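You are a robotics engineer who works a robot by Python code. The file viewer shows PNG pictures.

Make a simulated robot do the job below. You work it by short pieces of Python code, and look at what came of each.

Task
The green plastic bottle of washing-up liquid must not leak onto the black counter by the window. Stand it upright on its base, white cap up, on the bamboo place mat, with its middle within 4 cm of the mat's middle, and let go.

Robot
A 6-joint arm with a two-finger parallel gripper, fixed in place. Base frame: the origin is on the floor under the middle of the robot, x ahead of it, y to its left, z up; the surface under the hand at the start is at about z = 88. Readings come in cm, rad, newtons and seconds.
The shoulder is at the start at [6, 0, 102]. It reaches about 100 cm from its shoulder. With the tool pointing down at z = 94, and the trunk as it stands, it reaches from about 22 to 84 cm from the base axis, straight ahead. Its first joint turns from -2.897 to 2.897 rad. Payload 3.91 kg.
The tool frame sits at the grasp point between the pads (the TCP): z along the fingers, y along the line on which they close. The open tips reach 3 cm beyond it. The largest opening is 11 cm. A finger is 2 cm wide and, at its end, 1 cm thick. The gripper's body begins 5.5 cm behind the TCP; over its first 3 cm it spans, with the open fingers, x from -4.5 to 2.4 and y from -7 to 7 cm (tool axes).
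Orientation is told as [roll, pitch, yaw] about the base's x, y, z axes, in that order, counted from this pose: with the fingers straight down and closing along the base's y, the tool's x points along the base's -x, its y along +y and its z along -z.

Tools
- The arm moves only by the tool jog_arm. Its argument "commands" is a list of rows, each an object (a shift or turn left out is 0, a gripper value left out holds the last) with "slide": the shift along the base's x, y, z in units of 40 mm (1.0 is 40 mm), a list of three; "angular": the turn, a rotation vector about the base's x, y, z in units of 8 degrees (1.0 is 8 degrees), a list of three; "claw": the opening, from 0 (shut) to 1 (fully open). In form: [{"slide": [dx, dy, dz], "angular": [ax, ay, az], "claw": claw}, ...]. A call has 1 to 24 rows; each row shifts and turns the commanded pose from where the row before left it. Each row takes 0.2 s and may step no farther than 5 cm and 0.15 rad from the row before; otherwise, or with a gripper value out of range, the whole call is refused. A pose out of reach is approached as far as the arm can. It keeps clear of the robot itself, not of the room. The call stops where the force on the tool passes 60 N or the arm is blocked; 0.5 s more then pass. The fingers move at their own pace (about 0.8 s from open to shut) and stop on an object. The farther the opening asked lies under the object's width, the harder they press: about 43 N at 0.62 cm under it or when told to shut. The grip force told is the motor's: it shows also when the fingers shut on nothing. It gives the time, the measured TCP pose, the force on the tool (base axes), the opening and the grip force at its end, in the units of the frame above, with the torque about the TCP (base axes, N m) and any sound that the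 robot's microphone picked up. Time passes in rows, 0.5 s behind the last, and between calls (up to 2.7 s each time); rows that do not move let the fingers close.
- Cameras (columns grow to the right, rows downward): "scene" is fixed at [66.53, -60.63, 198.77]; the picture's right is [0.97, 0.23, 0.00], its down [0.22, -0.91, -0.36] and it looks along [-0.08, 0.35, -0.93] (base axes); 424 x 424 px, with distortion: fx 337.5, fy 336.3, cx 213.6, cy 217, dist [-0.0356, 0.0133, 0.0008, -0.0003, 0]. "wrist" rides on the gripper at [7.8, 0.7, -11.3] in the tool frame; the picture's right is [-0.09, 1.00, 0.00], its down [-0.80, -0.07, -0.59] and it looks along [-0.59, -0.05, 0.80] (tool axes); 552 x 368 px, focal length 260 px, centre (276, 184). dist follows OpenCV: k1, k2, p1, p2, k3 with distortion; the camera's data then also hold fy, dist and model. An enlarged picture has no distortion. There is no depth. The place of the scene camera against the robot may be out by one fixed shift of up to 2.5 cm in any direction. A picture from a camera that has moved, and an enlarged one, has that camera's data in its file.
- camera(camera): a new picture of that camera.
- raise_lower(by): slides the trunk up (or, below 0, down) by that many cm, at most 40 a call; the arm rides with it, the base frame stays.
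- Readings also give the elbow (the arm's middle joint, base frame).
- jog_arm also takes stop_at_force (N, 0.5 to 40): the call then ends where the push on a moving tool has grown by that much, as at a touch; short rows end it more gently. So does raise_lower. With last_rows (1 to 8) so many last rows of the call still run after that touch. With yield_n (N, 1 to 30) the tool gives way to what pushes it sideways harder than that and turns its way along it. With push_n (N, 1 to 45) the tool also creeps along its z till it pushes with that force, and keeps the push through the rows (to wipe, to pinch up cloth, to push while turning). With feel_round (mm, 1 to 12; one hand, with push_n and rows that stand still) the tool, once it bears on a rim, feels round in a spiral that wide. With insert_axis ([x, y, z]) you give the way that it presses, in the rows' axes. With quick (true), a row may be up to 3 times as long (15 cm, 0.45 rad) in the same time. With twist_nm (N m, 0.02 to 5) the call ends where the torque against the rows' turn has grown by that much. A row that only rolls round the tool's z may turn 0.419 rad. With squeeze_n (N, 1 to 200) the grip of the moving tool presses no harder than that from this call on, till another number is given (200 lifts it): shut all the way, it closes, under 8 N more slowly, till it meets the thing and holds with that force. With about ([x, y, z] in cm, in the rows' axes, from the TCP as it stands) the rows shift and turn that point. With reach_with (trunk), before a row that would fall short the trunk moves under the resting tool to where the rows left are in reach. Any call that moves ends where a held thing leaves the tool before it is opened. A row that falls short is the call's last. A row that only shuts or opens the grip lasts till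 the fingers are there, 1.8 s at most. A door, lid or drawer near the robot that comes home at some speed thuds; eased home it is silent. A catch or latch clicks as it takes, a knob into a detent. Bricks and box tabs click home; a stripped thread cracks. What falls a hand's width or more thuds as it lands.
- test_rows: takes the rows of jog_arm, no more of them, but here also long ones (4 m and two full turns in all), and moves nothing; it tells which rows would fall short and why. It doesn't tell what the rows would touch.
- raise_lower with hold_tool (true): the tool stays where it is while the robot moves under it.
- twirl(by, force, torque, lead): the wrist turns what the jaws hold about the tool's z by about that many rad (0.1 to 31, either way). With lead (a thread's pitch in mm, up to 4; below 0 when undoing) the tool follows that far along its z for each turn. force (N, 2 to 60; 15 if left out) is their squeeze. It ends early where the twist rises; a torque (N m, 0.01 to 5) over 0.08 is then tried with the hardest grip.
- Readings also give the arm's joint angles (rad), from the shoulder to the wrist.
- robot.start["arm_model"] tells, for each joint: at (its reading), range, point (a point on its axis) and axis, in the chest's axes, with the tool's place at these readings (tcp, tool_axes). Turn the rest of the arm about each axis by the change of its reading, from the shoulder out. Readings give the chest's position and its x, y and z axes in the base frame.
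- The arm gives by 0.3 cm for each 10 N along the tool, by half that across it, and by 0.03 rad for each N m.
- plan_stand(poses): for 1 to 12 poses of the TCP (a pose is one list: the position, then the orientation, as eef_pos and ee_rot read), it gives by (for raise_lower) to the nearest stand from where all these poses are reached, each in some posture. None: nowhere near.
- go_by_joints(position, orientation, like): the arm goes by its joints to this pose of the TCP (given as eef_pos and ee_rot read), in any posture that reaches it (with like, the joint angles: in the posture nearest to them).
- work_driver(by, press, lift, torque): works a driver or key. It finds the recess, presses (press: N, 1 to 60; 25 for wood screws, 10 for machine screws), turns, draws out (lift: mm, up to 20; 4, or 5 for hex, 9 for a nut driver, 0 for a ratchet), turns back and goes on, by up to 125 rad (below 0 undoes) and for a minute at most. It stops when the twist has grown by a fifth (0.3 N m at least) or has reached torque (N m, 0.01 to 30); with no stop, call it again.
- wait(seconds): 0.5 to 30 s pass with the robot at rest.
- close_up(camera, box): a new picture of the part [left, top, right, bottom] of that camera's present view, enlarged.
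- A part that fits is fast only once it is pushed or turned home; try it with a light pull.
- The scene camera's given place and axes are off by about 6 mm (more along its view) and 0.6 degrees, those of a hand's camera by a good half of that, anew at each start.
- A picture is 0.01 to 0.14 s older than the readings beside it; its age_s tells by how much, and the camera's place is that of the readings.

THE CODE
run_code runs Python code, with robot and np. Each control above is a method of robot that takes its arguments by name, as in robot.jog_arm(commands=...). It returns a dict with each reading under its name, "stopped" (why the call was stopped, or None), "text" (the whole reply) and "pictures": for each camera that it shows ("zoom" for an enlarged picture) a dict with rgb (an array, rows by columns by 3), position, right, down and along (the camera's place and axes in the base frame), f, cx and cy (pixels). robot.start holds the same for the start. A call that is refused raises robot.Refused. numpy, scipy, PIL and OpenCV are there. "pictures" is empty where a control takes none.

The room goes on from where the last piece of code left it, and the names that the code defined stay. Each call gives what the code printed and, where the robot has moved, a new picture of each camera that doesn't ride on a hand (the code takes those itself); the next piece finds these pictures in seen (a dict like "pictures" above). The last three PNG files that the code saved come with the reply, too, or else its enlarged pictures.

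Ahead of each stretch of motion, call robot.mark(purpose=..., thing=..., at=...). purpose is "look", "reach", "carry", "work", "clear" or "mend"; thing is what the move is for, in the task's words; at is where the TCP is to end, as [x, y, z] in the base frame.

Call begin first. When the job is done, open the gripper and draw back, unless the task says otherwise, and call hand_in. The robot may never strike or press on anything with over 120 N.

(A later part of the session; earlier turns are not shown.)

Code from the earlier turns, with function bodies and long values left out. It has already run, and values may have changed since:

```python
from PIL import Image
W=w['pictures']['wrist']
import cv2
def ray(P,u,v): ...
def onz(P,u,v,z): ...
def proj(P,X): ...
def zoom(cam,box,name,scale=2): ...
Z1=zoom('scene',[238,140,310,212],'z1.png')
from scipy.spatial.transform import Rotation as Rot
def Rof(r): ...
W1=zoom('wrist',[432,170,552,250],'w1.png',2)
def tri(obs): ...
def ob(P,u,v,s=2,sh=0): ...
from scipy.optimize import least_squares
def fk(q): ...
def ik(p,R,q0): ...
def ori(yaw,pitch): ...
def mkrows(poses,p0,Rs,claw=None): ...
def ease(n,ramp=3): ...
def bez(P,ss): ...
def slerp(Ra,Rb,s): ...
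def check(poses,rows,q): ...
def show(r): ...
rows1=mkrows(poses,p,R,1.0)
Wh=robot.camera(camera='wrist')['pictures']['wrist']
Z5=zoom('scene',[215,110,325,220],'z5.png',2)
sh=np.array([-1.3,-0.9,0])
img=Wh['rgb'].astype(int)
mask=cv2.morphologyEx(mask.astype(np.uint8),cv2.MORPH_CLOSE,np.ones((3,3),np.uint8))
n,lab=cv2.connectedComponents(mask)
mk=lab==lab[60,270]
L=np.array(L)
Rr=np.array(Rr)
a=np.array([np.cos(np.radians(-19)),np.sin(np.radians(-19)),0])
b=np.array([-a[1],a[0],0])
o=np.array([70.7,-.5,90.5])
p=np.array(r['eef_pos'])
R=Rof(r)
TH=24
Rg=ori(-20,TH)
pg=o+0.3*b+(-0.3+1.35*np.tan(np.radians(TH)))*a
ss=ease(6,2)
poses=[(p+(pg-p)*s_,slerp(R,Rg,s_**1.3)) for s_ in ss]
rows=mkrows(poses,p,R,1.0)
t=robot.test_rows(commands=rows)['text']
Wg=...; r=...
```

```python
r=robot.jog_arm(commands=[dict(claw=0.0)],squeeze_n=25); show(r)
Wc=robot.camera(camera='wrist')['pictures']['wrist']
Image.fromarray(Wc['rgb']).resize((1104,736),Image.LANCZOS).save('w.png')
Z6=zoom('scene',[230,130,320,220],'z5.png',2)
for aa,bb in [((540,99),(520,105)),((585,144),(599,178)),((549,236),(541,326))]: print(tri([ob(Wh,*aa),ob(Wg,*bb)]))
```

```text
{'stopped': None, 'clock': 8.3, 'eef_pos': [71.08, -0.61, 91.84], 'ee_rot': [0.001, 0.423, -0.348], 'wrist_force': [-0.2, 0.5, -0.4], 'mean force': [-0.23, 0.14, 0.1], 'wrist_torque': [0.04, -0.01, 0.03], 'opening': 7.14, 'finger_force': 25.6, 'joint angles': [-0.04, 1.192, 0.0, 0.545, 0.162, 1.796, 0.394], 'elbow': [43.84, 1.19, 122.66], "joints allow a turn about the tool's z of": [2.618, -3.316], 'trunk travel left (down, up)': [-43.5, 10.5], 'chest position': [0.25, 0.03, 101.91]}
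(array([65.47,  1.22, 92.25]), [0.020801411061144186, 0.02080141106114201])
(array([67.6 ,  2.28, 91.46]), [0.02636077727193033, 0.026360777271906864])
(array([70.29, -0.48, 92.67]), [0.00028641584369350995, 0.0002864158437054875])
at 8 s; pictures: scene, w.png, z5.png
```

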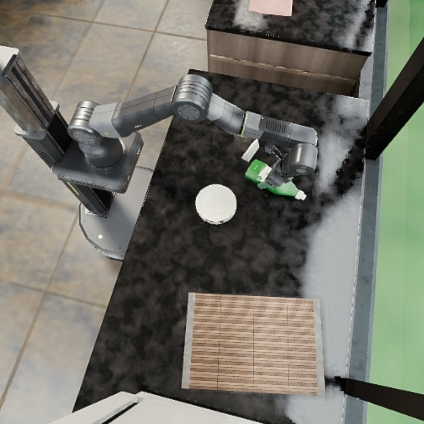

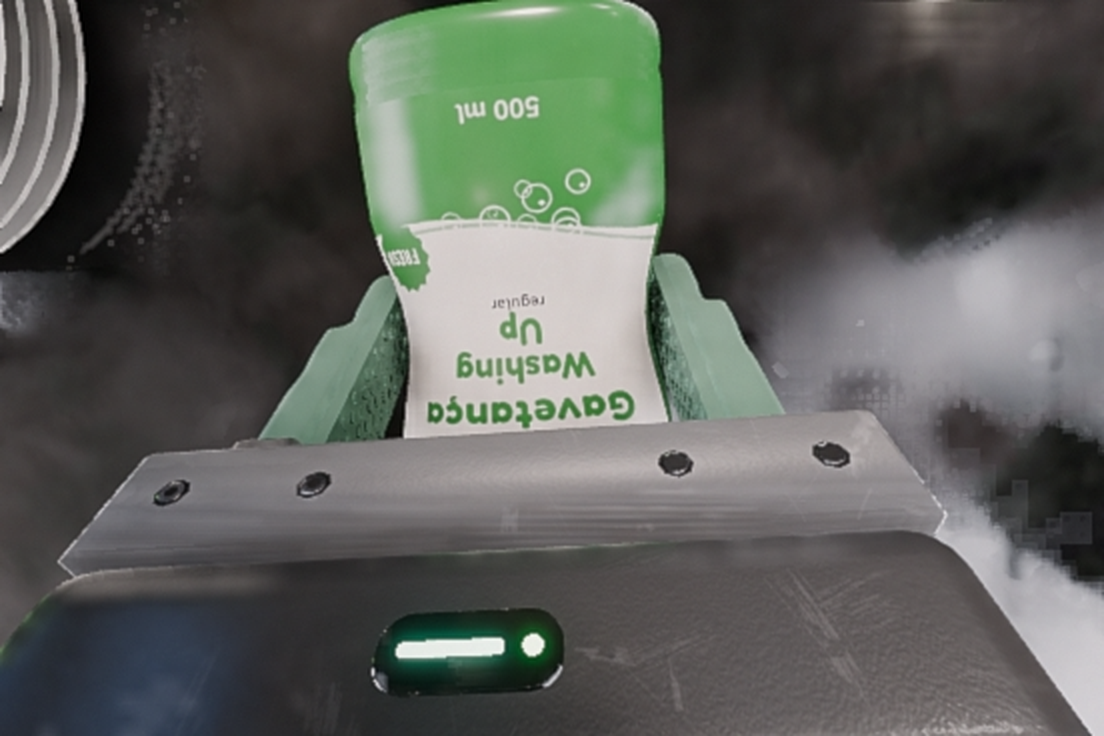

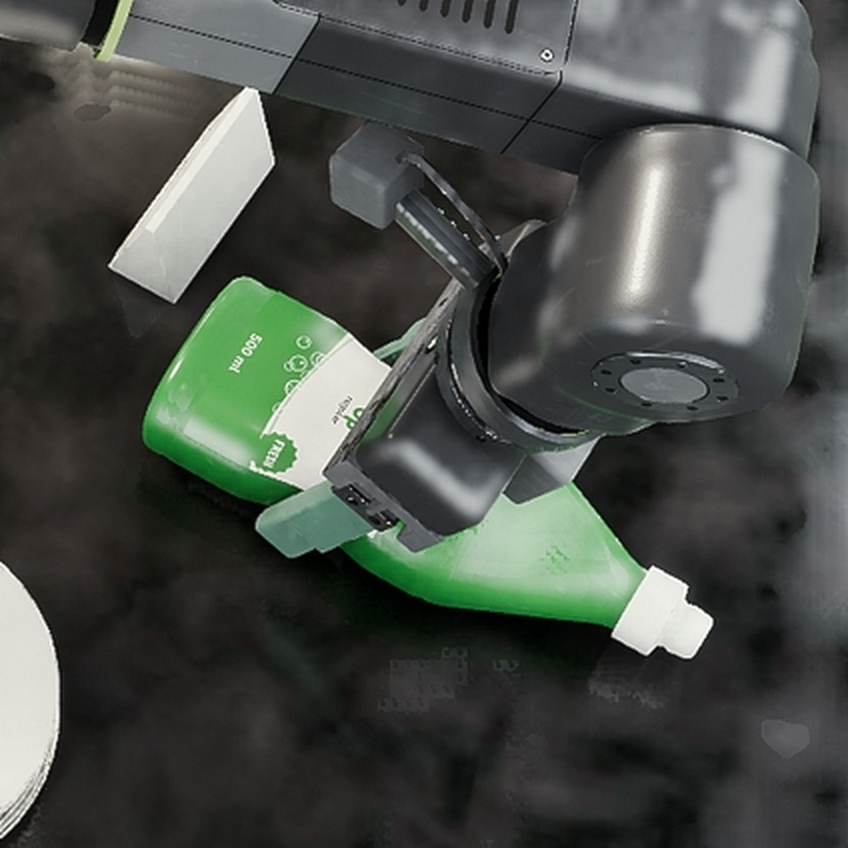

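```python
p=np.array(r['eef_pos']);R=Rof(r); pgr,Rgr=p.copy(),R.copy()
Rp=ori(-14,np.degrees(0.423)-90); pv=np.array([75.45,-56.5,99.3])
ss=ease(24,5)
ps=bez([p,p+[0,0,17],[73,-22,108],[75.45,-56.5,111],pv],ss)
sr=np.r_[0,0,0,ease(19,3),1,1]
poses=[(a_,slerp(R,Rp,s_)) for a_,s_ in zip(ps,sr)]
rows2=mkrows(poses,p,R); q=check(poses,rows2,r['joint angles'])
print(robot.test_rows(commands=rows2)['text'])
print(fk(q)[2])
a2=np.array([np.cos(np.radians(-20)),np.sin(np.radians(-20)),0]);b2=np.array([-a2[1],a2[0],0])
corn=np.array([Rgr.T@(-8.2*a2+sy*4*b2+[0,0,zz]) for sy in(-1,1) for zz in(-3.85,1.1)])
for pp,RR in poses:
    c=pp+corn@RR.T; print(c.min(0), pp+RR@[7.8,.7,-11.3])
```

```text
[71.08 -0.62 92.43] [-0.04  1.19 -0.    0.53  0.16  1.81  0.4 ] 0.0 0.59 0.0
[71.09 -0.7  93.6 ] [-0.04  1.18  0.    0.52  0.16  1.83  0.4 ] 0.0 1.18 0.0
[71.12 -1.01 95.34] [-0.04  1.17  0.    0.5   0.16  1.87  0.4 ] 0.0 1.77 0.0
[71.19 -1.81 97.55] [-0.03  1.14  0.    0.49  0.15  1.88  0.39] 0.0 2.35 0.025
[71.33 -3.44 99.99] [-0.01  1.1   0.    0.5   0.13  1.87  0.37] 0.0 2.93 0.049
[ 71.55  -6.11 102.27] [0.02 1.05 0.   0.52 0.1  1.83 0.33] 0.0 3.52 0.074
[ 71.81  -9.21 103.94] [ 0.06  1.   -0.    0.56  0.06  1.75  0.28] 0.0 3.53 0.098
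[ 72.08 -12.52 105.14] [ 0.1   0.96 -0.    0.6   0.03  1.65  0.23] 0.0 3.53 0.098
[ 72.36 -15.93 106.02] [ 0.14  0.93 -0.    0.64  0.02  1.55  0.18] 0.0 3.53 0.098
[ 72.64 -19.39 106.66] [ 0.19  0.9  -0.    0.68  0.01  1.44  0.12] 0.0 3.53 0.098
[ 72.91 -22.88 107.12] [ 0.24  0.89 -0.    0.71  0.01  1.33  0.07] 0.0 3.53 0.098
[ 73.19 -26.39 107.43] [ 0.29  0.87 -0.    0.73  0.02  1.22  0.01] 0.0 3.53 0.098
[ 73.46 -29.91 107.6 ] [ 0.34  0.87 -0.    0.75  0.04  1.11 -0.05] 0.0 3.53 0.098
[ 73.73 -33.43 107.64] [ 0.39  0.88 -0.    0.76  0.08  1.   -0.13] 0.0 3.53 0.098
[ 74.   -36.95 107.55] [ 0.44  0.89 -0.    0.75  0.14  0.9  -0.21] 0.0 3.53 0.098
[ 74.27 -40.47 107.32] [ 0.5   0.91 -0.    0.74  0.22  0.81 -0.31] 0.0 3.53 0.098
[ 74.53 -43.97 106.91] [ 0.55  0.95 -0.    0.71  0.32  0.73 -0.43] 0.0 3.53 0.098
[ 74.79 -47.43 106.26] [ 0.6   0.99 -0.    0.67  0.45  0.67 -0.57] 0.0 3.53 0.098
[ 75.04 -50.81 105.28] [ 0.65  1.04 -0.    0.61  0.61  0.62 -0.73] 0.0 3.53 0.098
[ 75.23 -53.46 104.01] [ 0.69  1.1  -0.    0.55  0.74  0.59 -0.87] 0.0 2.94 0.074
[ 75.36 -55.26 102.52] [ 0.72  1.14 -0.    0.51  0.85  0.58 -0.98] 0.0 2.35 0.049
[ 75.43 -56.18 101.03] [ 0.73  1.18 -0.    0.49  0.92  0.57 -1.05] 0.0 1.76 0.025
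[ 75.45 -56.47  99.89] [ 0.74  1.2  -0.    0.48  0.93  0.57 -1.07] 0.0 1.17 0.0
[ 75.45 -56.5   99.3 ] [ 0.74  1.2  -0.    0.48  0.94  0.56 -1.08] 0.0 0.59 0.0
every row is in reach
[array([ 6.01, -0.06, 83.97]), array([  6.01,  -0.05, 101.97]), array([ 14.91,  -8.16, 106.61]), array([ 34.34, -25.87, 122.1 ]), array([ 42.37, -33.19, 115.79]), array([ 57.31, -51.98, 107.71]), array([ 63.5 , -53.51, 104.83])]
[62.01 -1.57 88.58] [ 68.99   0.87 105.94]
[62.01 -1.66 89.75] [ 69.     0.79 107.11]
[62.04 -1.96 91.49] [ 69.02   0.48 108.85]
[62.09 -2.8  93.5 ] [ 68.78  -0.22 110.99]
[62.2  -4.52 95.53] [ 68.29  -1.67 113.28]
[62.42 -7.32 97.24] [ 67.58  -4.07 115.28]
[ 62.73 -10.62  98.17] [ 66.63  -6.83 116.44]
[ 63.14 -14.14  98.7 ] [ 65.74  -9.81 117.03]
[ 63.63 -17.78  98.97] [ 64.92 -12.93 117.18]
[ 64.19 -21.49  99.07] [ 64.17 -16.12 116.99]
[ 64.82 -25.23  99.06] [ 63.5  -19.37 116.51]
[ 65.53 -29.    98.98] [ 62.92 -22.68 115.79]
[ 66.29 -32.79  98.85] [ 62.45 -26.02 114.85]
[ 67.11 -36.58  98.68] [ 62.07 -29.41 113.71]
[ 67.98 -40.37  98.46] [ 61.81 -32.84 112.38]
[ 68.89 -44.16  98.19] [ 61.66 -36.29 110.86]
[ 69.85 -47.92  97.83] [ 61.63 -39.78 109.13]
[ 70.83 -51.64  97.33] [ 61.72 -43.26 107.15]
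[ 71.83 -55.27  96.57] [ 61.93 -46.7  104.81]
[ 72.61 -58.1   95.54] [ 62.17 -49.42 102.54]
[ 73.13 -60.02  94.22] [ 62.38 -51.28 100.38]
[ 73.39 -60.99  92.82] [ 62.49 -52.24  98.55]
[ 73.41 -61.28  91.68] [ 62.51 -52.52  97.41]
[ 73.41 -61.31  91.1 ] [ 62.51 -52.55  96.83]
at 8 s; pictures: scene
```

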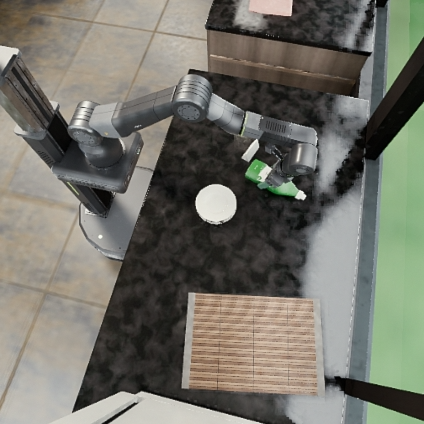

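```python
robot.mark(purpose='carry',thing='green bottle of washing-up liquid',at=[75.45,-56.5,96.4])
r=robot.jog_arm(commands=rows2); show(r)
Wv=robot.camera(camera='wrist')['pictures']['wrist']
Image.fromarray(Wv['rgb']).resize((1104,736),Image.LANCZOS).save('w.png')
Z7=zoom('scene',[170,260,334,424],'z2.png')
Z8=zoom('scene',[215,315,287,387],'z5.png')
```

```text
{'stopped': None, 'clock': 13.6, 'eef_pos': [75.72, -56.56, 99.15], 'ee_rot': [0.004, -1.146, -0.252], 'wrist_force': [0.0, 0.5, -4.8], 'wrist_torque': [0.03, 0.15, -0.01], 'opening': 7.08, 'finger_force': 24.3, 'joint angles': [0.737, 1.197, 0.0, 0.492, 0.942, 0.559, -1.077], 'elbow': [34.42, -25.83, 122.49], "joints allow a turn about the tool's z of": [4.014, -1.92], 'trunk travel left (down, up)': [-43.5, 10.5], 'chest position': [0.08, -0.29, 101.95]}
at 14 s; pictures: scene, w.png, z2.png, z5.png
```

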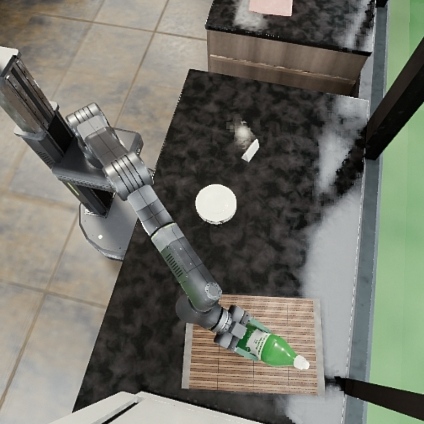

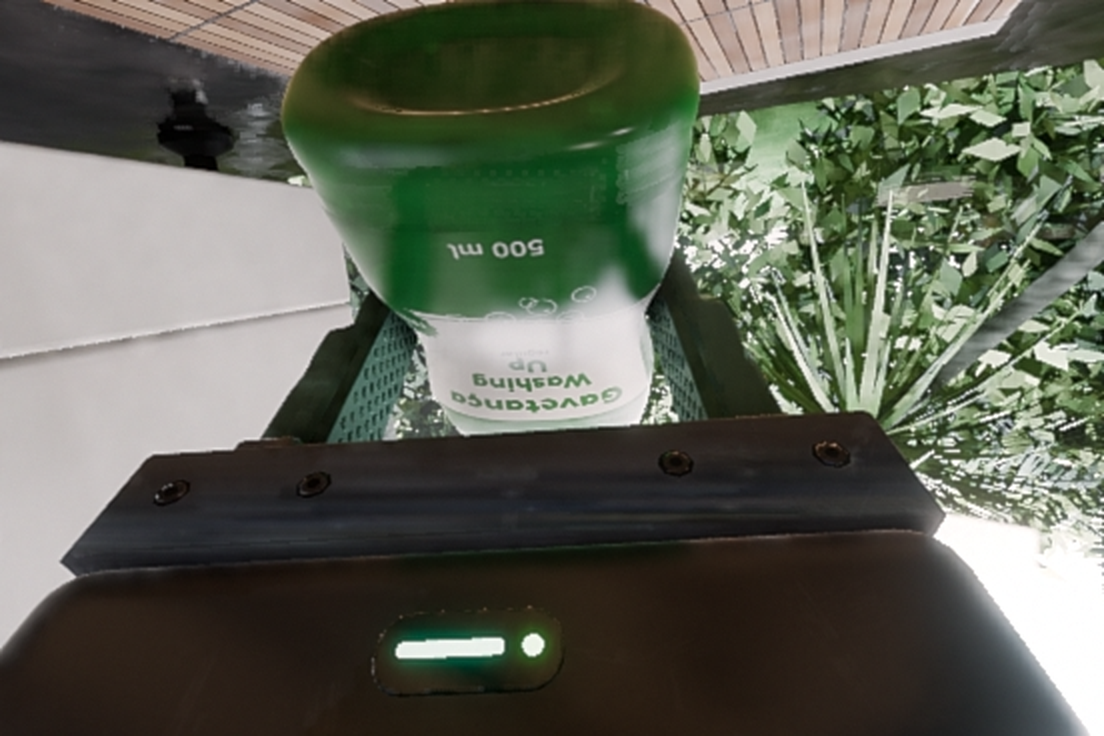

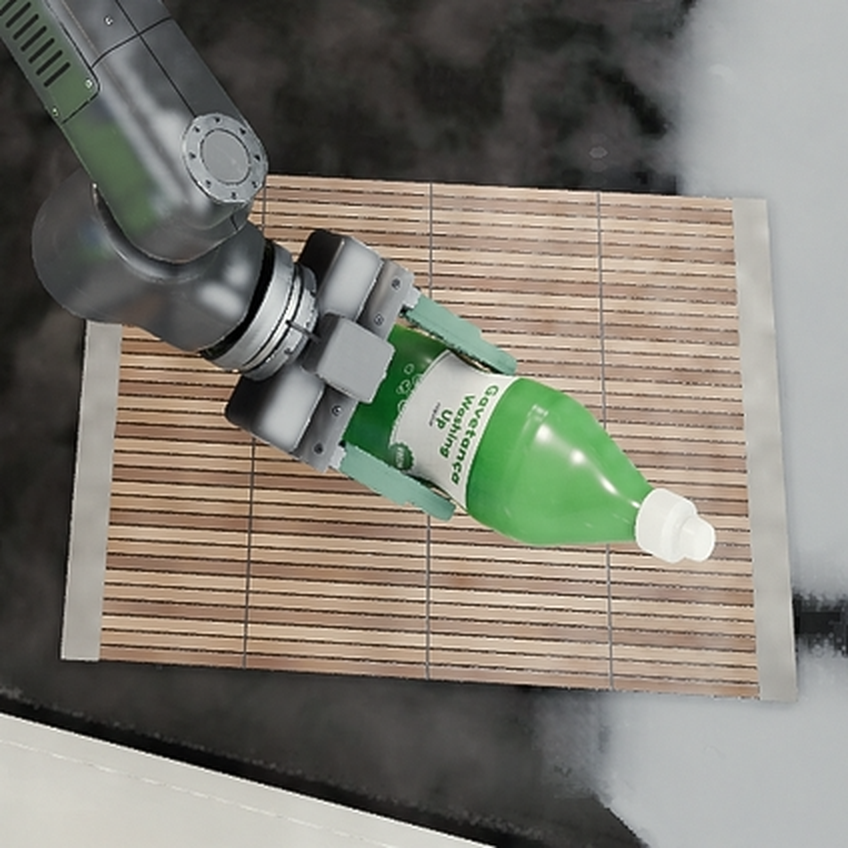

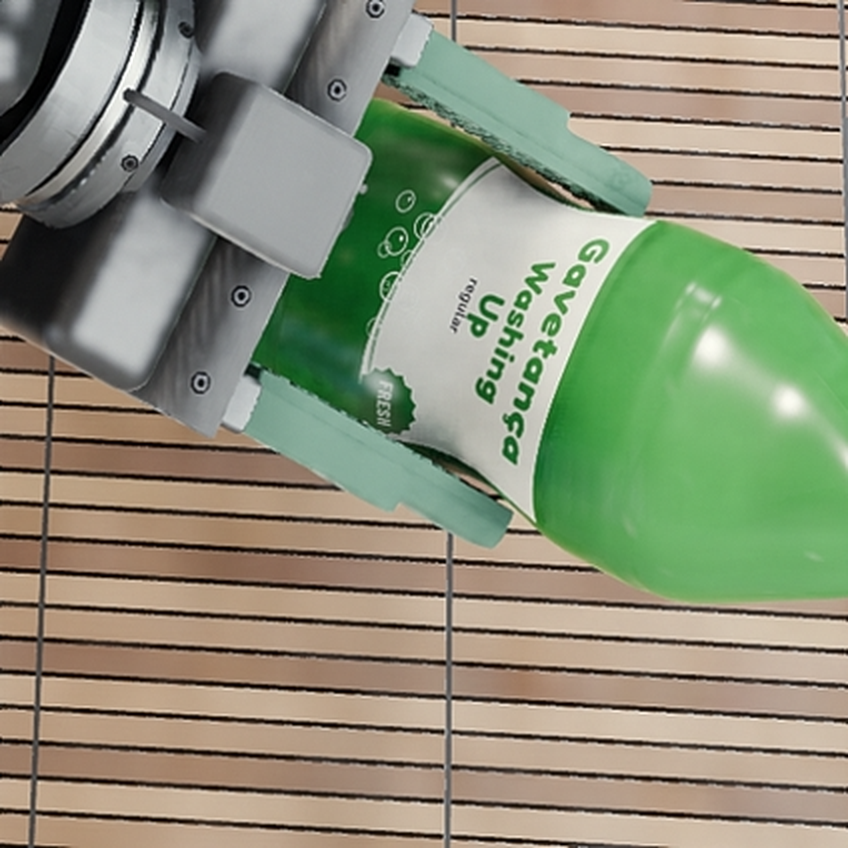

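```python
c=robot.camera(camera='wrist'); Wv2=c['pictures']['wrist']; show(c)
Image.fromarray(Wv2['rgb']).resize((1104,736),Image.LANCZOS).save('w.png')
Z9=zoom('scene',[170,260,334,424],'z2.png')
p=np.array(r['eef_pos']);R=Rof(r); sh=np.array([-1.3,-0.45,0])
for sy in(-1,1):
  for yy in (3.55,4.55): print((proj(Z7,p+R@[-1,sy*yy,3]-sh)+.5)*2)
piv=p+R@[0,0,1.5]; f=R[:,2].copy();f[2]=0;f/=np.linalg.norm(f)
for t in (0,20,30,35,40,45,50):
    ax=f*np.sin(np.radians(t))+np.array([0,0,np.cos(np.radians(t))])
    print(t,(proj(Z7,piv+15.5*ax-sh)+.5)*2)
# fit pivot and angle from the label in the wrist pictures
feat=[((497,110),93.0,(495,249)),((577,181),92.8,(584,293)),((521,329),92.6,(530,364)),((525,366),92.65,(531,381)),((530,408),92.85,(536,400))]
Xt=[Rgr.T@(onz(Wc,u/2-.5,v/2-.5,zz)-pgr) for (u,v),zz,_ in feat]
def res(x):
    c0=np.array([x[0],0,x[1]]);Q=Rot.from_rotvec([0,x[2],0]).as_matrix()
    return np.concatenate([(proj(Wv,p+R@(c0+Q@(X-c0)+[0,x[3],0]))+.5)*2-ff[2] for X,ff in zip(Xt,feat)])
so=least_squares(res,[0,1.5,.6,0]);print(so.x,np.degrees(so.x[2]),so.fun)
```

```text
{'stopped': None, 'taken': ''}
[456.55 499.63]
[448.68 517.48]
[510.93 376.32]
[518.38 359.43]
0 [495.12 416.45]
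20 [596.23 473.42]
30 [639.51 499.3 ]
35 [658.45 511.06]
40 [675.34 521.88]
45 [690.03 531.65]
50 [702.43 540.29]
[ 1.03  1.22  0.85 -0.12] 48.468921191554664 [-0.04  2.75  0.08 -3.73 -2.44 -0.82  1.06 -0.43  1.56  2.19]
at 14 s; pictures: w.png, z2.png
```

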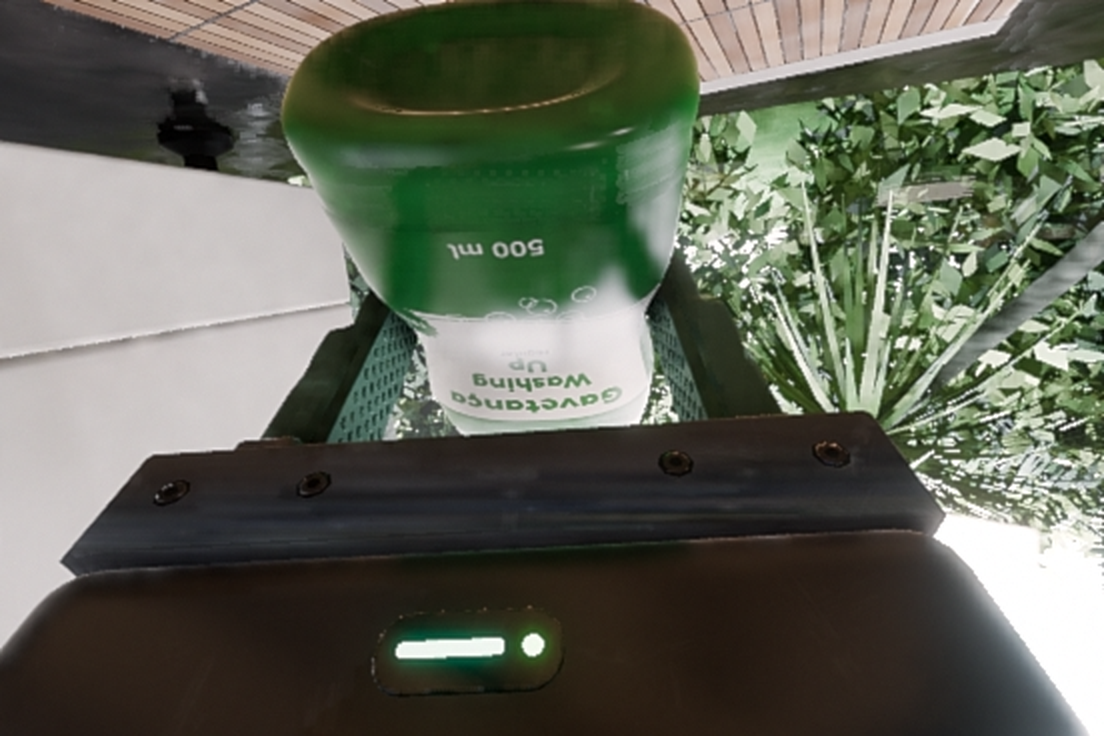

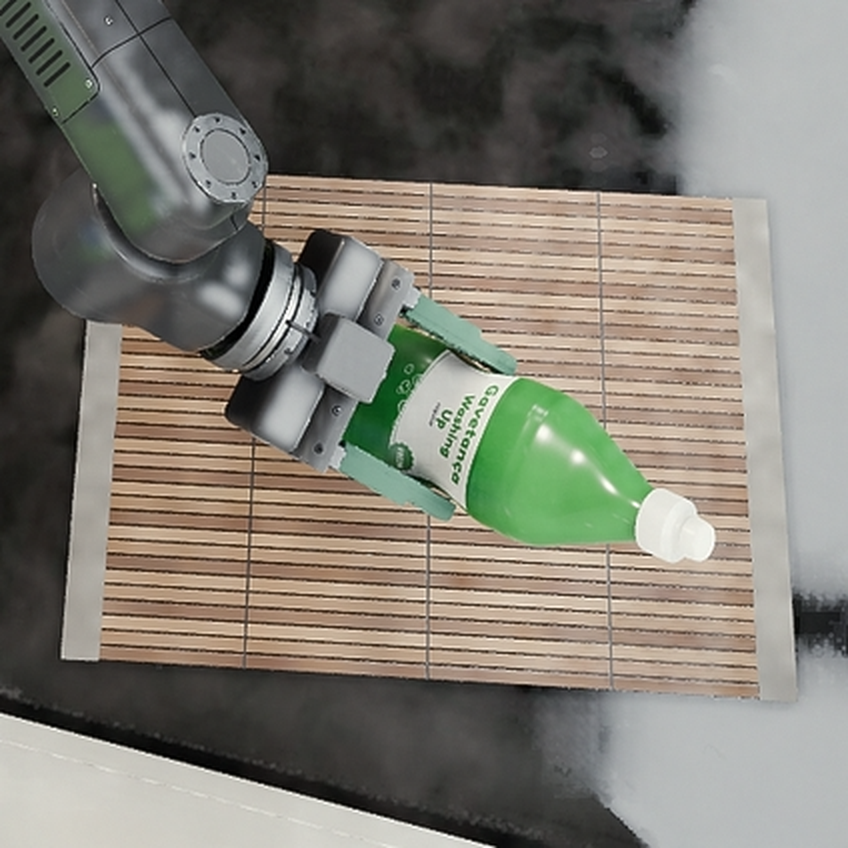

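```python
print('appliance corner',onz(W,47,191,88))
c0=np.array([so.x[0],0,so.x[1]]);Q=Rot.from_rotvec([0,so.x[2],0]).as_matrix()
tf=lambda X:c0+Q@(X-c0)
base_t=tf(Rgr.T@(-8.15*a2+[0,0,-1.4])); ax_t=Q@Rgr.T@a2
corn2=np.array([tf(x) for x in corn])
Rl=ori(4,24.2-48.5); print(Rl@ax_t)
G=np.array([62.3,-48.6,90.75])   # axis point 11.6 cm from the base, once laid down
pl=G-Rl@(base_t+11.6*ax_t); print('lay TCP',pl)
ss=ease(12,3); pe=pl+[0,0,1.3]
ps=bez([p,(p+pe)/2+[-3,1.3,1.5],pe],ss)
poses=[(a_,slerp(R,Rl,s_)) for a_,s_ in zip(ps,ss)]
rows3=mkrows(poses,p,R); q=check(poses,rows3,r['joint angles'])
for pp,RR in poses: print((pp+corn2@RR.T).min(0), pp+RR@[7.8,.7,-11.3])
extra=[(pl,Rl),(G+[0.3,0,1.4],ori(4,12))]
rr=mkrows(extra,*poses[-1]); check(extra,rr,q)
print(robot.test_rows(commands=rows3+rr)['text'])
```

```text
appliance corner [ 49.08 -82.12  88.  ]
[1.   0.07 0.  ]
lay TCP [ 57.86 -48.91  92.99]
[ 75.21 -56.34  99.11] [ 0.74  1.2   0.    0.49  0.91  0.58 -1.06] 0.0 0.56 0.022
[ 74.18 -55.9   99.01] [ 0.74  1.18  0.    0.52  0.88  0.6  -1.05] 0.0 1.12 0.044
[ 72.64 -55.24  98.85] [ 0.74  1.15  0.    0.57  0.82  0.64 -1.03] 0.0 1.68 0.066
[ 70.59 -54.36  98.57] [ 0.75  1.11  0.    0.62  0.75  0.7  -1.01] 0.0 2.25 0.087
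[ 68.55 -53.48  98.22] [ 0.75  1.08  0.    0.67  0.69  0.75 -1.  ] 0.0 2.25 0.087
[ 66.53 -52.62  97.79] [ 0.76  1.05  0.    0.71  0.62  0.81 -0.99] 0.0 2.25 0.087
[ 64.52 -51.76  97.25] [ 0.76  1.03  0.    0.75  0.56  0.86 -0.98] 0.0 2.25 0.087
[ 62.55 -50.91  96.6 ] [ 0.76  1.01  0.    0.79  0.5   0.91 -0.98] 0.0 2.24 0.087
[ 60.62 -50.09  95.81] [ 0.76  0.99  0.    0.82  0.45  0.96 -0.97] 0.0 2.24 0.087
[ 59.21 -49.48  95.11] [ 0.76  0.99 -0.    0.85  0.41  0.99 -0.98] 0.0 1.68 0.066
[ 58.3  -49.1   94.57] [ 0.76  0.98 -0.    0.86  0.38  1.01 -0.98] 0.0 1.12 0.044
[ 57.86 -48.91  94.29] [ 0.76  0.98 -0.    0.87  0.36  1.02 -0.98] 0.0 0.56 0.022
[ 68.76 -59.65  90.87] [ 62.2  -52.44  96.93]
[ 67.6  -59.24  90.85] [ 61.03 -52.21  97.37]
[ 65.89 -58.63  90.84] [ 59.33 -51.88  98.02]
[ 63.65 -57.84  90.82] [ 57.15 -51.46  98.84]
[ 61.48 -57.08  90.79] [ 55.09 -51.04  99.58]
[ 59.37 -56.34  90.73] [ 53.15 -50.64 100.24]
[ 57.33 -55.62  90.63] [ 51.32 -50.25 100.79]
[ 55.37 -54.94  90.47] [ 49.63 -49.88 101.2 ]
[ 53.37 -54.29  90.22] [ 48.08 -49.52 101.43]
[ 51.84 -53.83  89.94] [ 47.03 -49.27 101.47]
[ 50.87 -53.54  89.71] [ 46.38 -49.11 101.43]
[ 50.4  -53.4   89.58] [ 46.08 -49.03 101.38]
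[ 57.86 -48.91  92.99] [ 0.76  1.   -0.    0.88  0.37  1.   -0.99] 0.0 1.3 0.0
[ 62.6  -48.6   92.15] [ 0.59  1.38 -0.    0.16 -0.13  1.77 -0.67] 0.0 4.83 0.634
every row is in reach
at 14 s; pictures: scene
```

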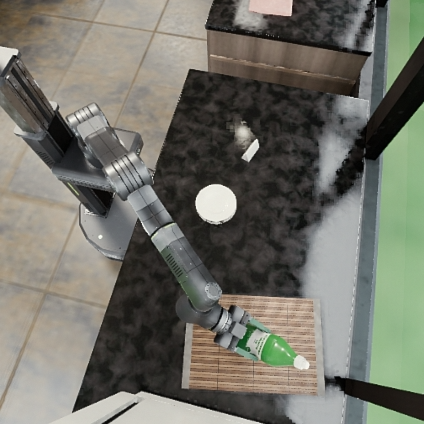

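```python
Rl=ori(7,24.2-48.5); G=np.array([61.9,-48.2,90.75])
pl=G-Rl@(base_t+11.6*ax_t); pe=pl+[0,0,1.2]
ps=bez([p,(p+pe)/2+[-3,1.3,1.5],pe],ss)
poses=[(a_,slerp(R,Rl,s_)) for a_,s_ in zip(ps,ss)]
rows3=mkrows(poses,p,R)
robot.mark(purpose='mend',thing='green bottle of washing-up liquid',at=[float(x) for x in pl])
r=robot.jog_arm(commands=rows3,squeeze_n=36); show(r)
Wl=robot.camera(camera='wrist')['pictures']['wrist']
Image.fromarray(Wl['rgb']).resize((1104,736),Image.LANCZOS).save('w.png')
Z8=zoom('scene',[160,255,270,365],'z5.png')
```

```text
{'stopped': None, 'clock': 17.1, 'eef_pos': [57.15, -48.59, 94.46], 'ee_rot': [0.001, -0.427, 0.124], 'wrist_force': [0.7, -0.5, -4.8], 'wrist_torque': [0.01, 0.09, 0.03], 'opening': 7.07, 'finger_force': 34.3, 'joint angles': [0.766, 0.965, 0.0, 0.894, 0.382, 1.037, -1.047], 'elbow': [29.51, -22.64, 130.67], "joints allow a turn about the tool's z of": [4.014, -1.92], 'trunk travel left (down, up)': [-43.5, 10.5], 'chest position': [0.03, -0.26, 101.95]}
at 17 s; pictures: scene, w.png, z5.png
```

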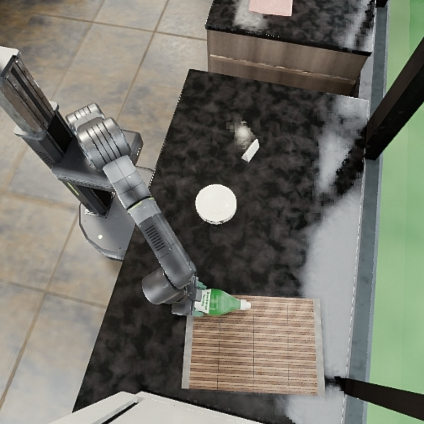

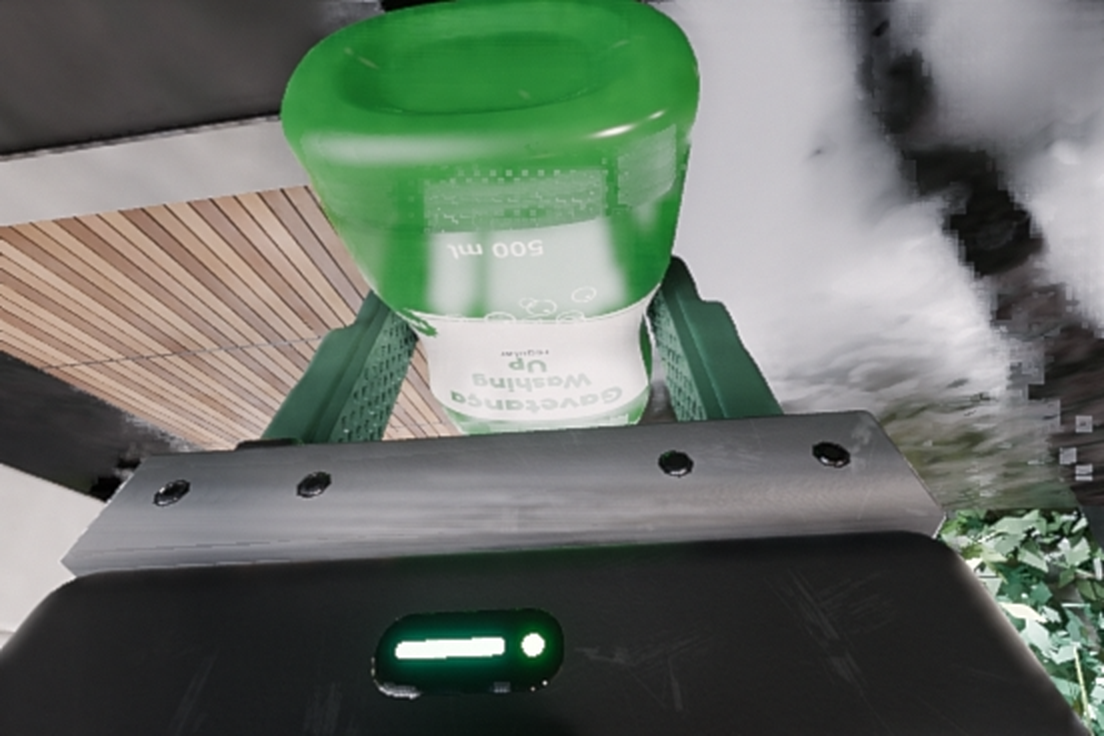

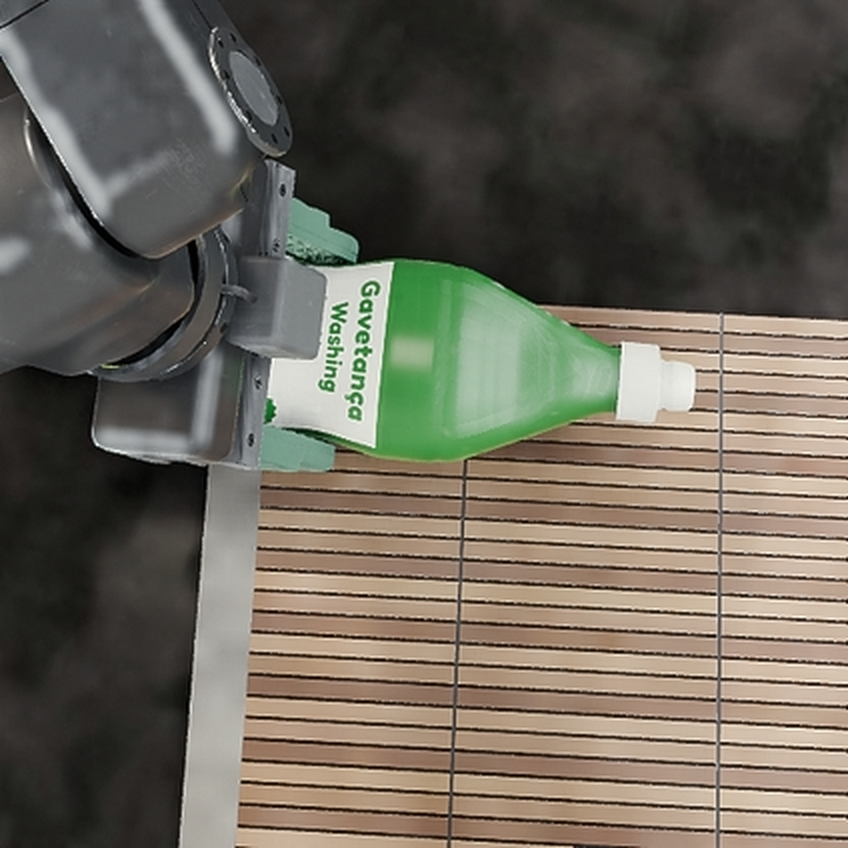

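```python
r=robot.jog_arm(commands=[dict(slide=[0.02,-0.02,-0.4/4])]*2+[dict(slide=[0,0,-0.2/4])]*8,stop_at_force=3.5); show(r)
Wl=robot.camera(camera='wrist')['pictures']['wrist']
Image.fromarray(Wl['rgb']).resize((1104,736),Image.LANCZOS).save('w.png')
Z8=zoom('scene',[160,255,270,365],'z5.png')
```

```text
{'stopped': "stopped in row 7: the force on the tool changed by as much as was asked; the commanded pose now lies on the row's line, as far along as the tool got", 'clock': 18.9, 'eef_pos': [57.37, -48.73, 93.0], 'ee_rot': [0.002, -0.425, 0.124], 'wrist_force': [-0.4, -0.7, -4.7], 'wrist_torque': [-0.04, 0.16, 0.0], 'opening': 7.07, 'finger_force': 34.2, 'joint angles': [0.766, 0.986, 0.0, 0.89, 0.386, 1.021, -1.054], 'elbow': [30.23, -23.01, 129.68], "joints allow a turn about the tool's z of": [4.014, -1.92], 'trunk travel left (down, up)': [-43.5, 10.5], 'chest position': [0.03, -0.26, 101.94], 'stopped in row 7': "the force on the tool changed by as much as was asked; the commanded pose now lies on the row's line, as far along as the tool got"}
at 19 s; pictures: scene, w.png, z5.png
```

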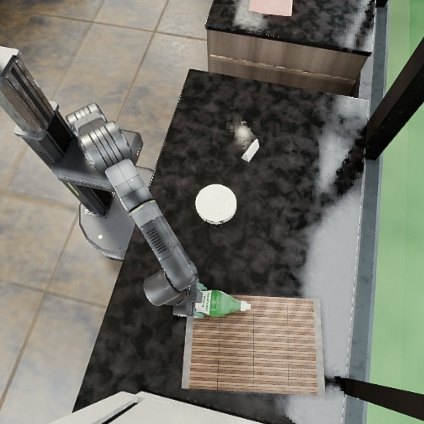

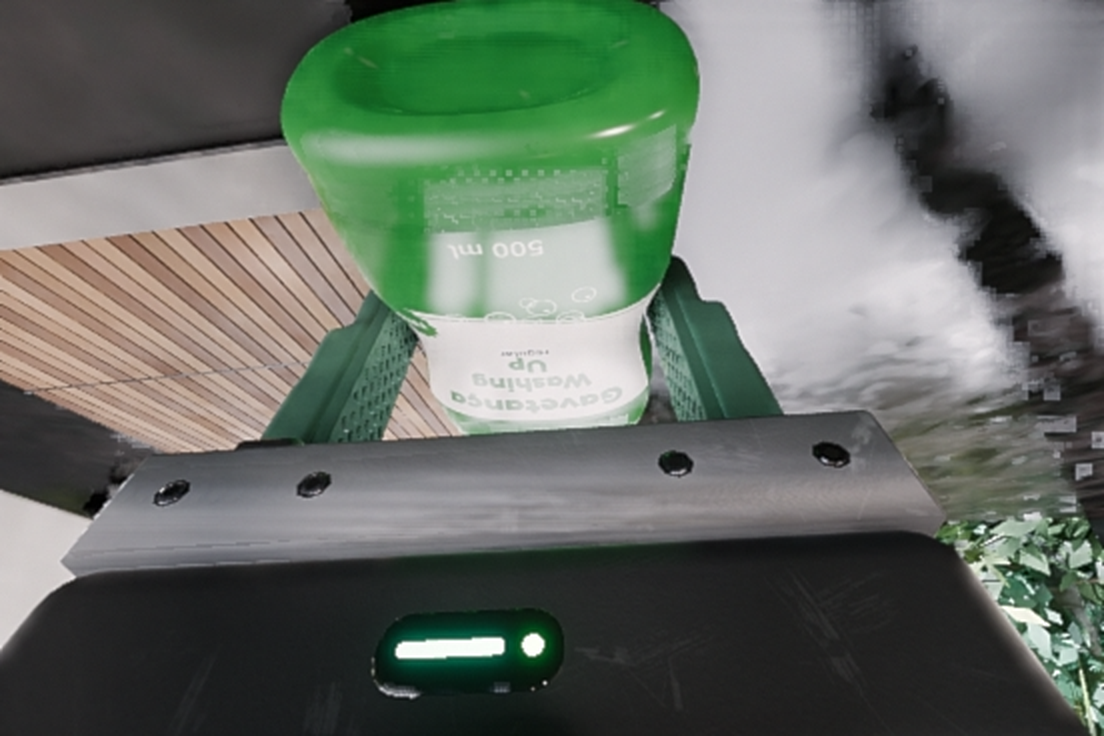

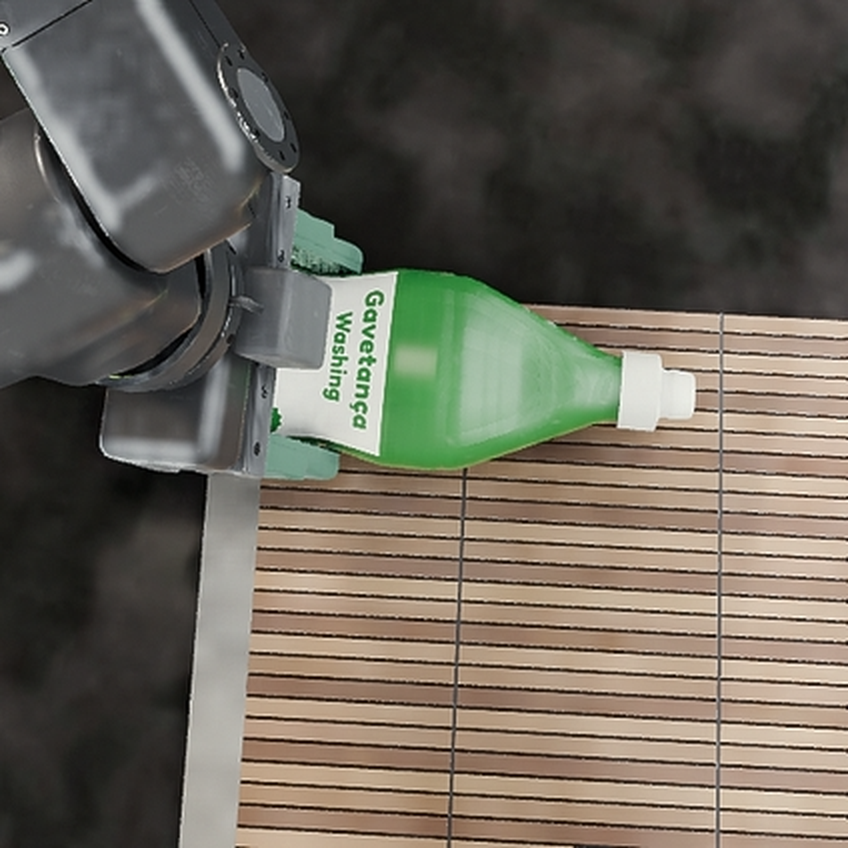

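```python
p=np.array(r['eef_pos']);R=Rof(r)
G=p+R@(base_t+11.6*ax_t); Gs=onz(Z8,432/2-.5,368/2-.5,90.7)+sh; tip=onz(Z8,694/2-.5,394/2-.5,90.7)+sh
print(G,Gs,tip,np.degrees(np.arctan2(*(tip-Gs)[1::-1])))
a3=np.array([np.cos(np.radians(7)),np.sin(np.radians(7)),0])
pn=G+0.3*a3+a3*((Gs-G)@a3)*0.5; pn[2]=92.05; Rn=ori(7,12)
ss=ease(8,2); p1=p+[0,0,-0.1]
poses=[(p1+(pn-p1)*s_,slerp(R,Rn,s_)) for s_ in ss]
rows=[dict(slide=[0,0,-0.1/4]),dict(claw=1.0)]+mkrows(poses,p1,R,1.0); check(poses,rows[2:],r['joint angles'])
t=robot.test_rows(commands=rows)['text'];print(t)
if 'every row is in reach' in t and np.linalg.norm(G-Gs)<1.3:
    robot.mark(purpose='mend',thing='green bottle of washing-up liquid',at=[float(x) for x in pn])
    r=robot.jog_arm(commands=rows); show(r)
    Wn=robot.camera(camera='wrist')['pictures']['wrist']
    Image.fromarray(Wn['rgb']).resize((1104,736),Image.LANCZOS).save('w.png')
    Z8=zoom('scene',[160,255,270,365],'z5.png')
```

```text
[ 61.79 -48.17  90.76] [ 62.9 -48.2  90.7] [ 73.55 -46.71  90.7 ] 8.005773483418963
[ 57.66 -48.69  92.85] [ 0.75  1.01 -0.    0.86  0.35  1.05 -1.02] 0.0 0.3 0.035
[ 58.25 -48.62  92.76] [ 0.73  1.03 -0.    0.82  0.27  1.1  -0.95] 0.0 0.6 0.07
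[ 59.12 -48.51  92.62] [ 0.69  1.07 -0.    0.74  0.17  1.19 -0.87] 0.0 0.9 0.106
[ 60.   -48.4   92.47] [ 0.66  1.12 -0.    0.65  0.08  1.3  -0.8 ] 0.0 0.9 0.106
[ 60.88 -48.29  92.33] [ 0.63  1.18 -0.    0.54  0.    1.43 -0.76] 0.0 0.9 0.106
[ 61.76 -48.18  92.19] [ 0.6   1.25 -0.    0.4  -0.07  1.57 -0.72] 0.0 0.9 0.106
[ 62.34 -48.11  92.1 ] [ 0.59  1.32 -0.    0.28 -0.11  1.67 -0.71] 0.0 0.6 0.07
[ 62.63 -48.07  92.05] [ 0.58  1.35 -0.    0.22 -0.14  1.73 -0.71] 0.0 0.3 0.035
every row is in reach
{'stopped': None, 'clock': 21.9, 'eef_pos': [62.65, -48.0, 92.2], 'ee_rot': [-0.002, 0.207, 0.12], 'wrist_force': [-0.6, 0.3, -0.7], 'wrist_torque': [0.0, 0.01, -0.01], 'opening': 10.98, 'finger_force': 0.0, 'joint angles': [0.578, 1.339, 0.0, 0.239, -0.136, 1.719, -0.707], 'elbow': [40.3, -21.99, 116.92], "joints allow a turn about the tool's z of": [3.665, -2.269], 'trunk travel left (down, up)': [-43.5, 10.5], 'chest position': [0.14, -0.1, 101.93]}
at 22 s; pictures: scene, w.png, z5.png
```

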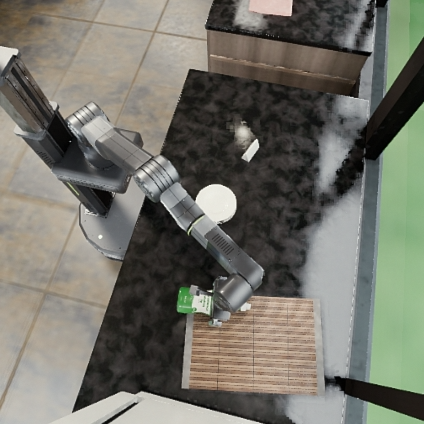

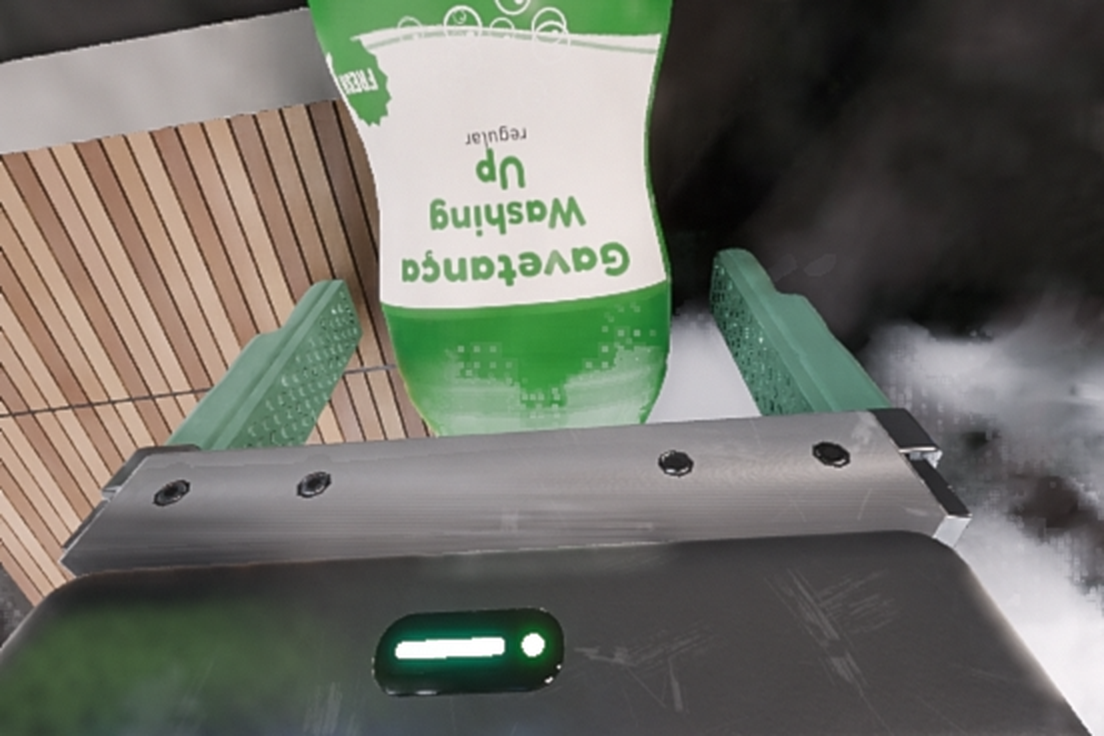

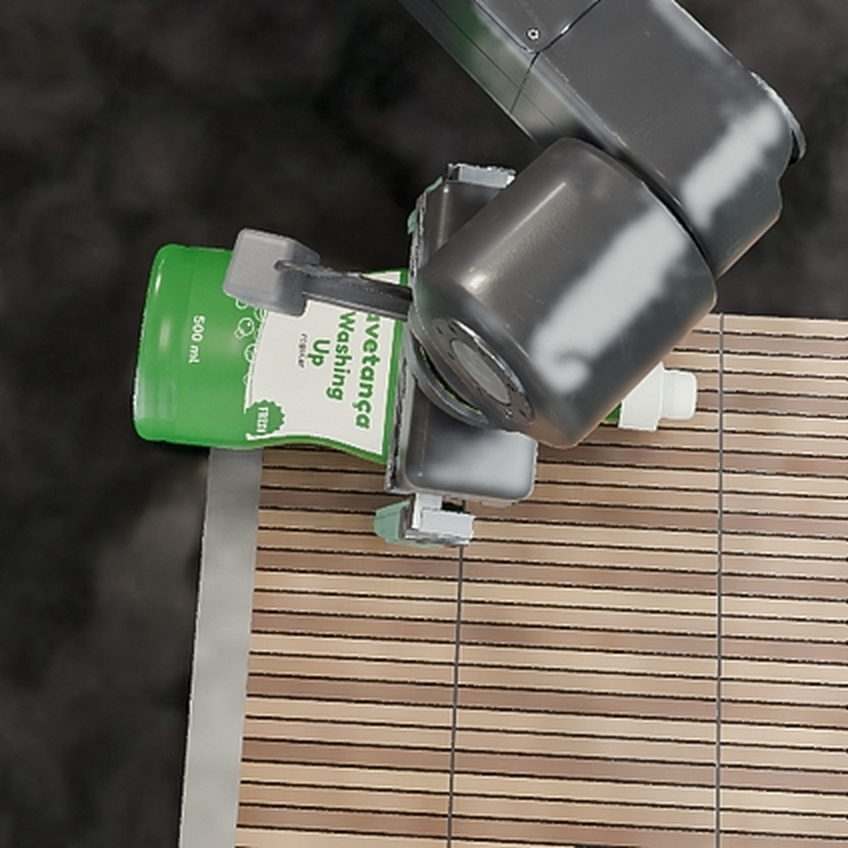

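```python
p=np.array(r['eef_pos']);R=Rof(r); b3=np.array([-a3[1],a3[0],0])
cpt=p+R@[0,0,1.5]
for u,v in [(308,0),(345,100),(372,170),(379,230),(381,300),(389,335),(398,370),(412,402),(432,432),(672,0),(655,90),(651,160),(660,230),(670,280),(670,330),(668,365),(660,395),(648,420)]:
    X=onz(Wn,u/2-.5,v/2-.5,90.9)-cpt; print(u,v,round(X@a3,2),round(X@b3,2))
print('label edge',(onz(Wn,520/2,305/2,93.2)-cpt)@a3,'Up',(onz(Wn,500/2,172/2,92.9)-cpt)@a3)
print('earlier: label edge',(onz(Wh,553/2,308/2,92.9)-o)@a,'Up',(onz(Wh,549/2,236/2,92.6)-o)@a)
print('scene base',(onz(Z8,142/2,342/2,91.5)+sh-cpt)@a3)
```

```text
308 0 -8.19 -4.88
345 100 -6.17 -4.56
372 170 -4.56 -4.28
379 230 -3.09 -4.45
381 300 -1.2 -4.83
389 335 -0.15 -4.84
398 370 0.97 -4.82
412 402 2.06 -4.62
432 432 3.16 -4.21
672 0 -7.43 3.21
655 90 -5.7 2.82
651 160 -4.17 2.7
660 230 -2.45 2.92
670 280 -1.09 3.18
670 330 0.36 3.18
668 365 1.45 3.13
660 395 2.42 2.89
648 420 3.26 2.52
label edge -1.4127172874174507 Up -4.323891344840904
earlier: label edge 2.5726036155371625 Up -0.34553909269973704
scene base -11.305196396625465
at 22 s; pictures: none, as the robot has not moved
```

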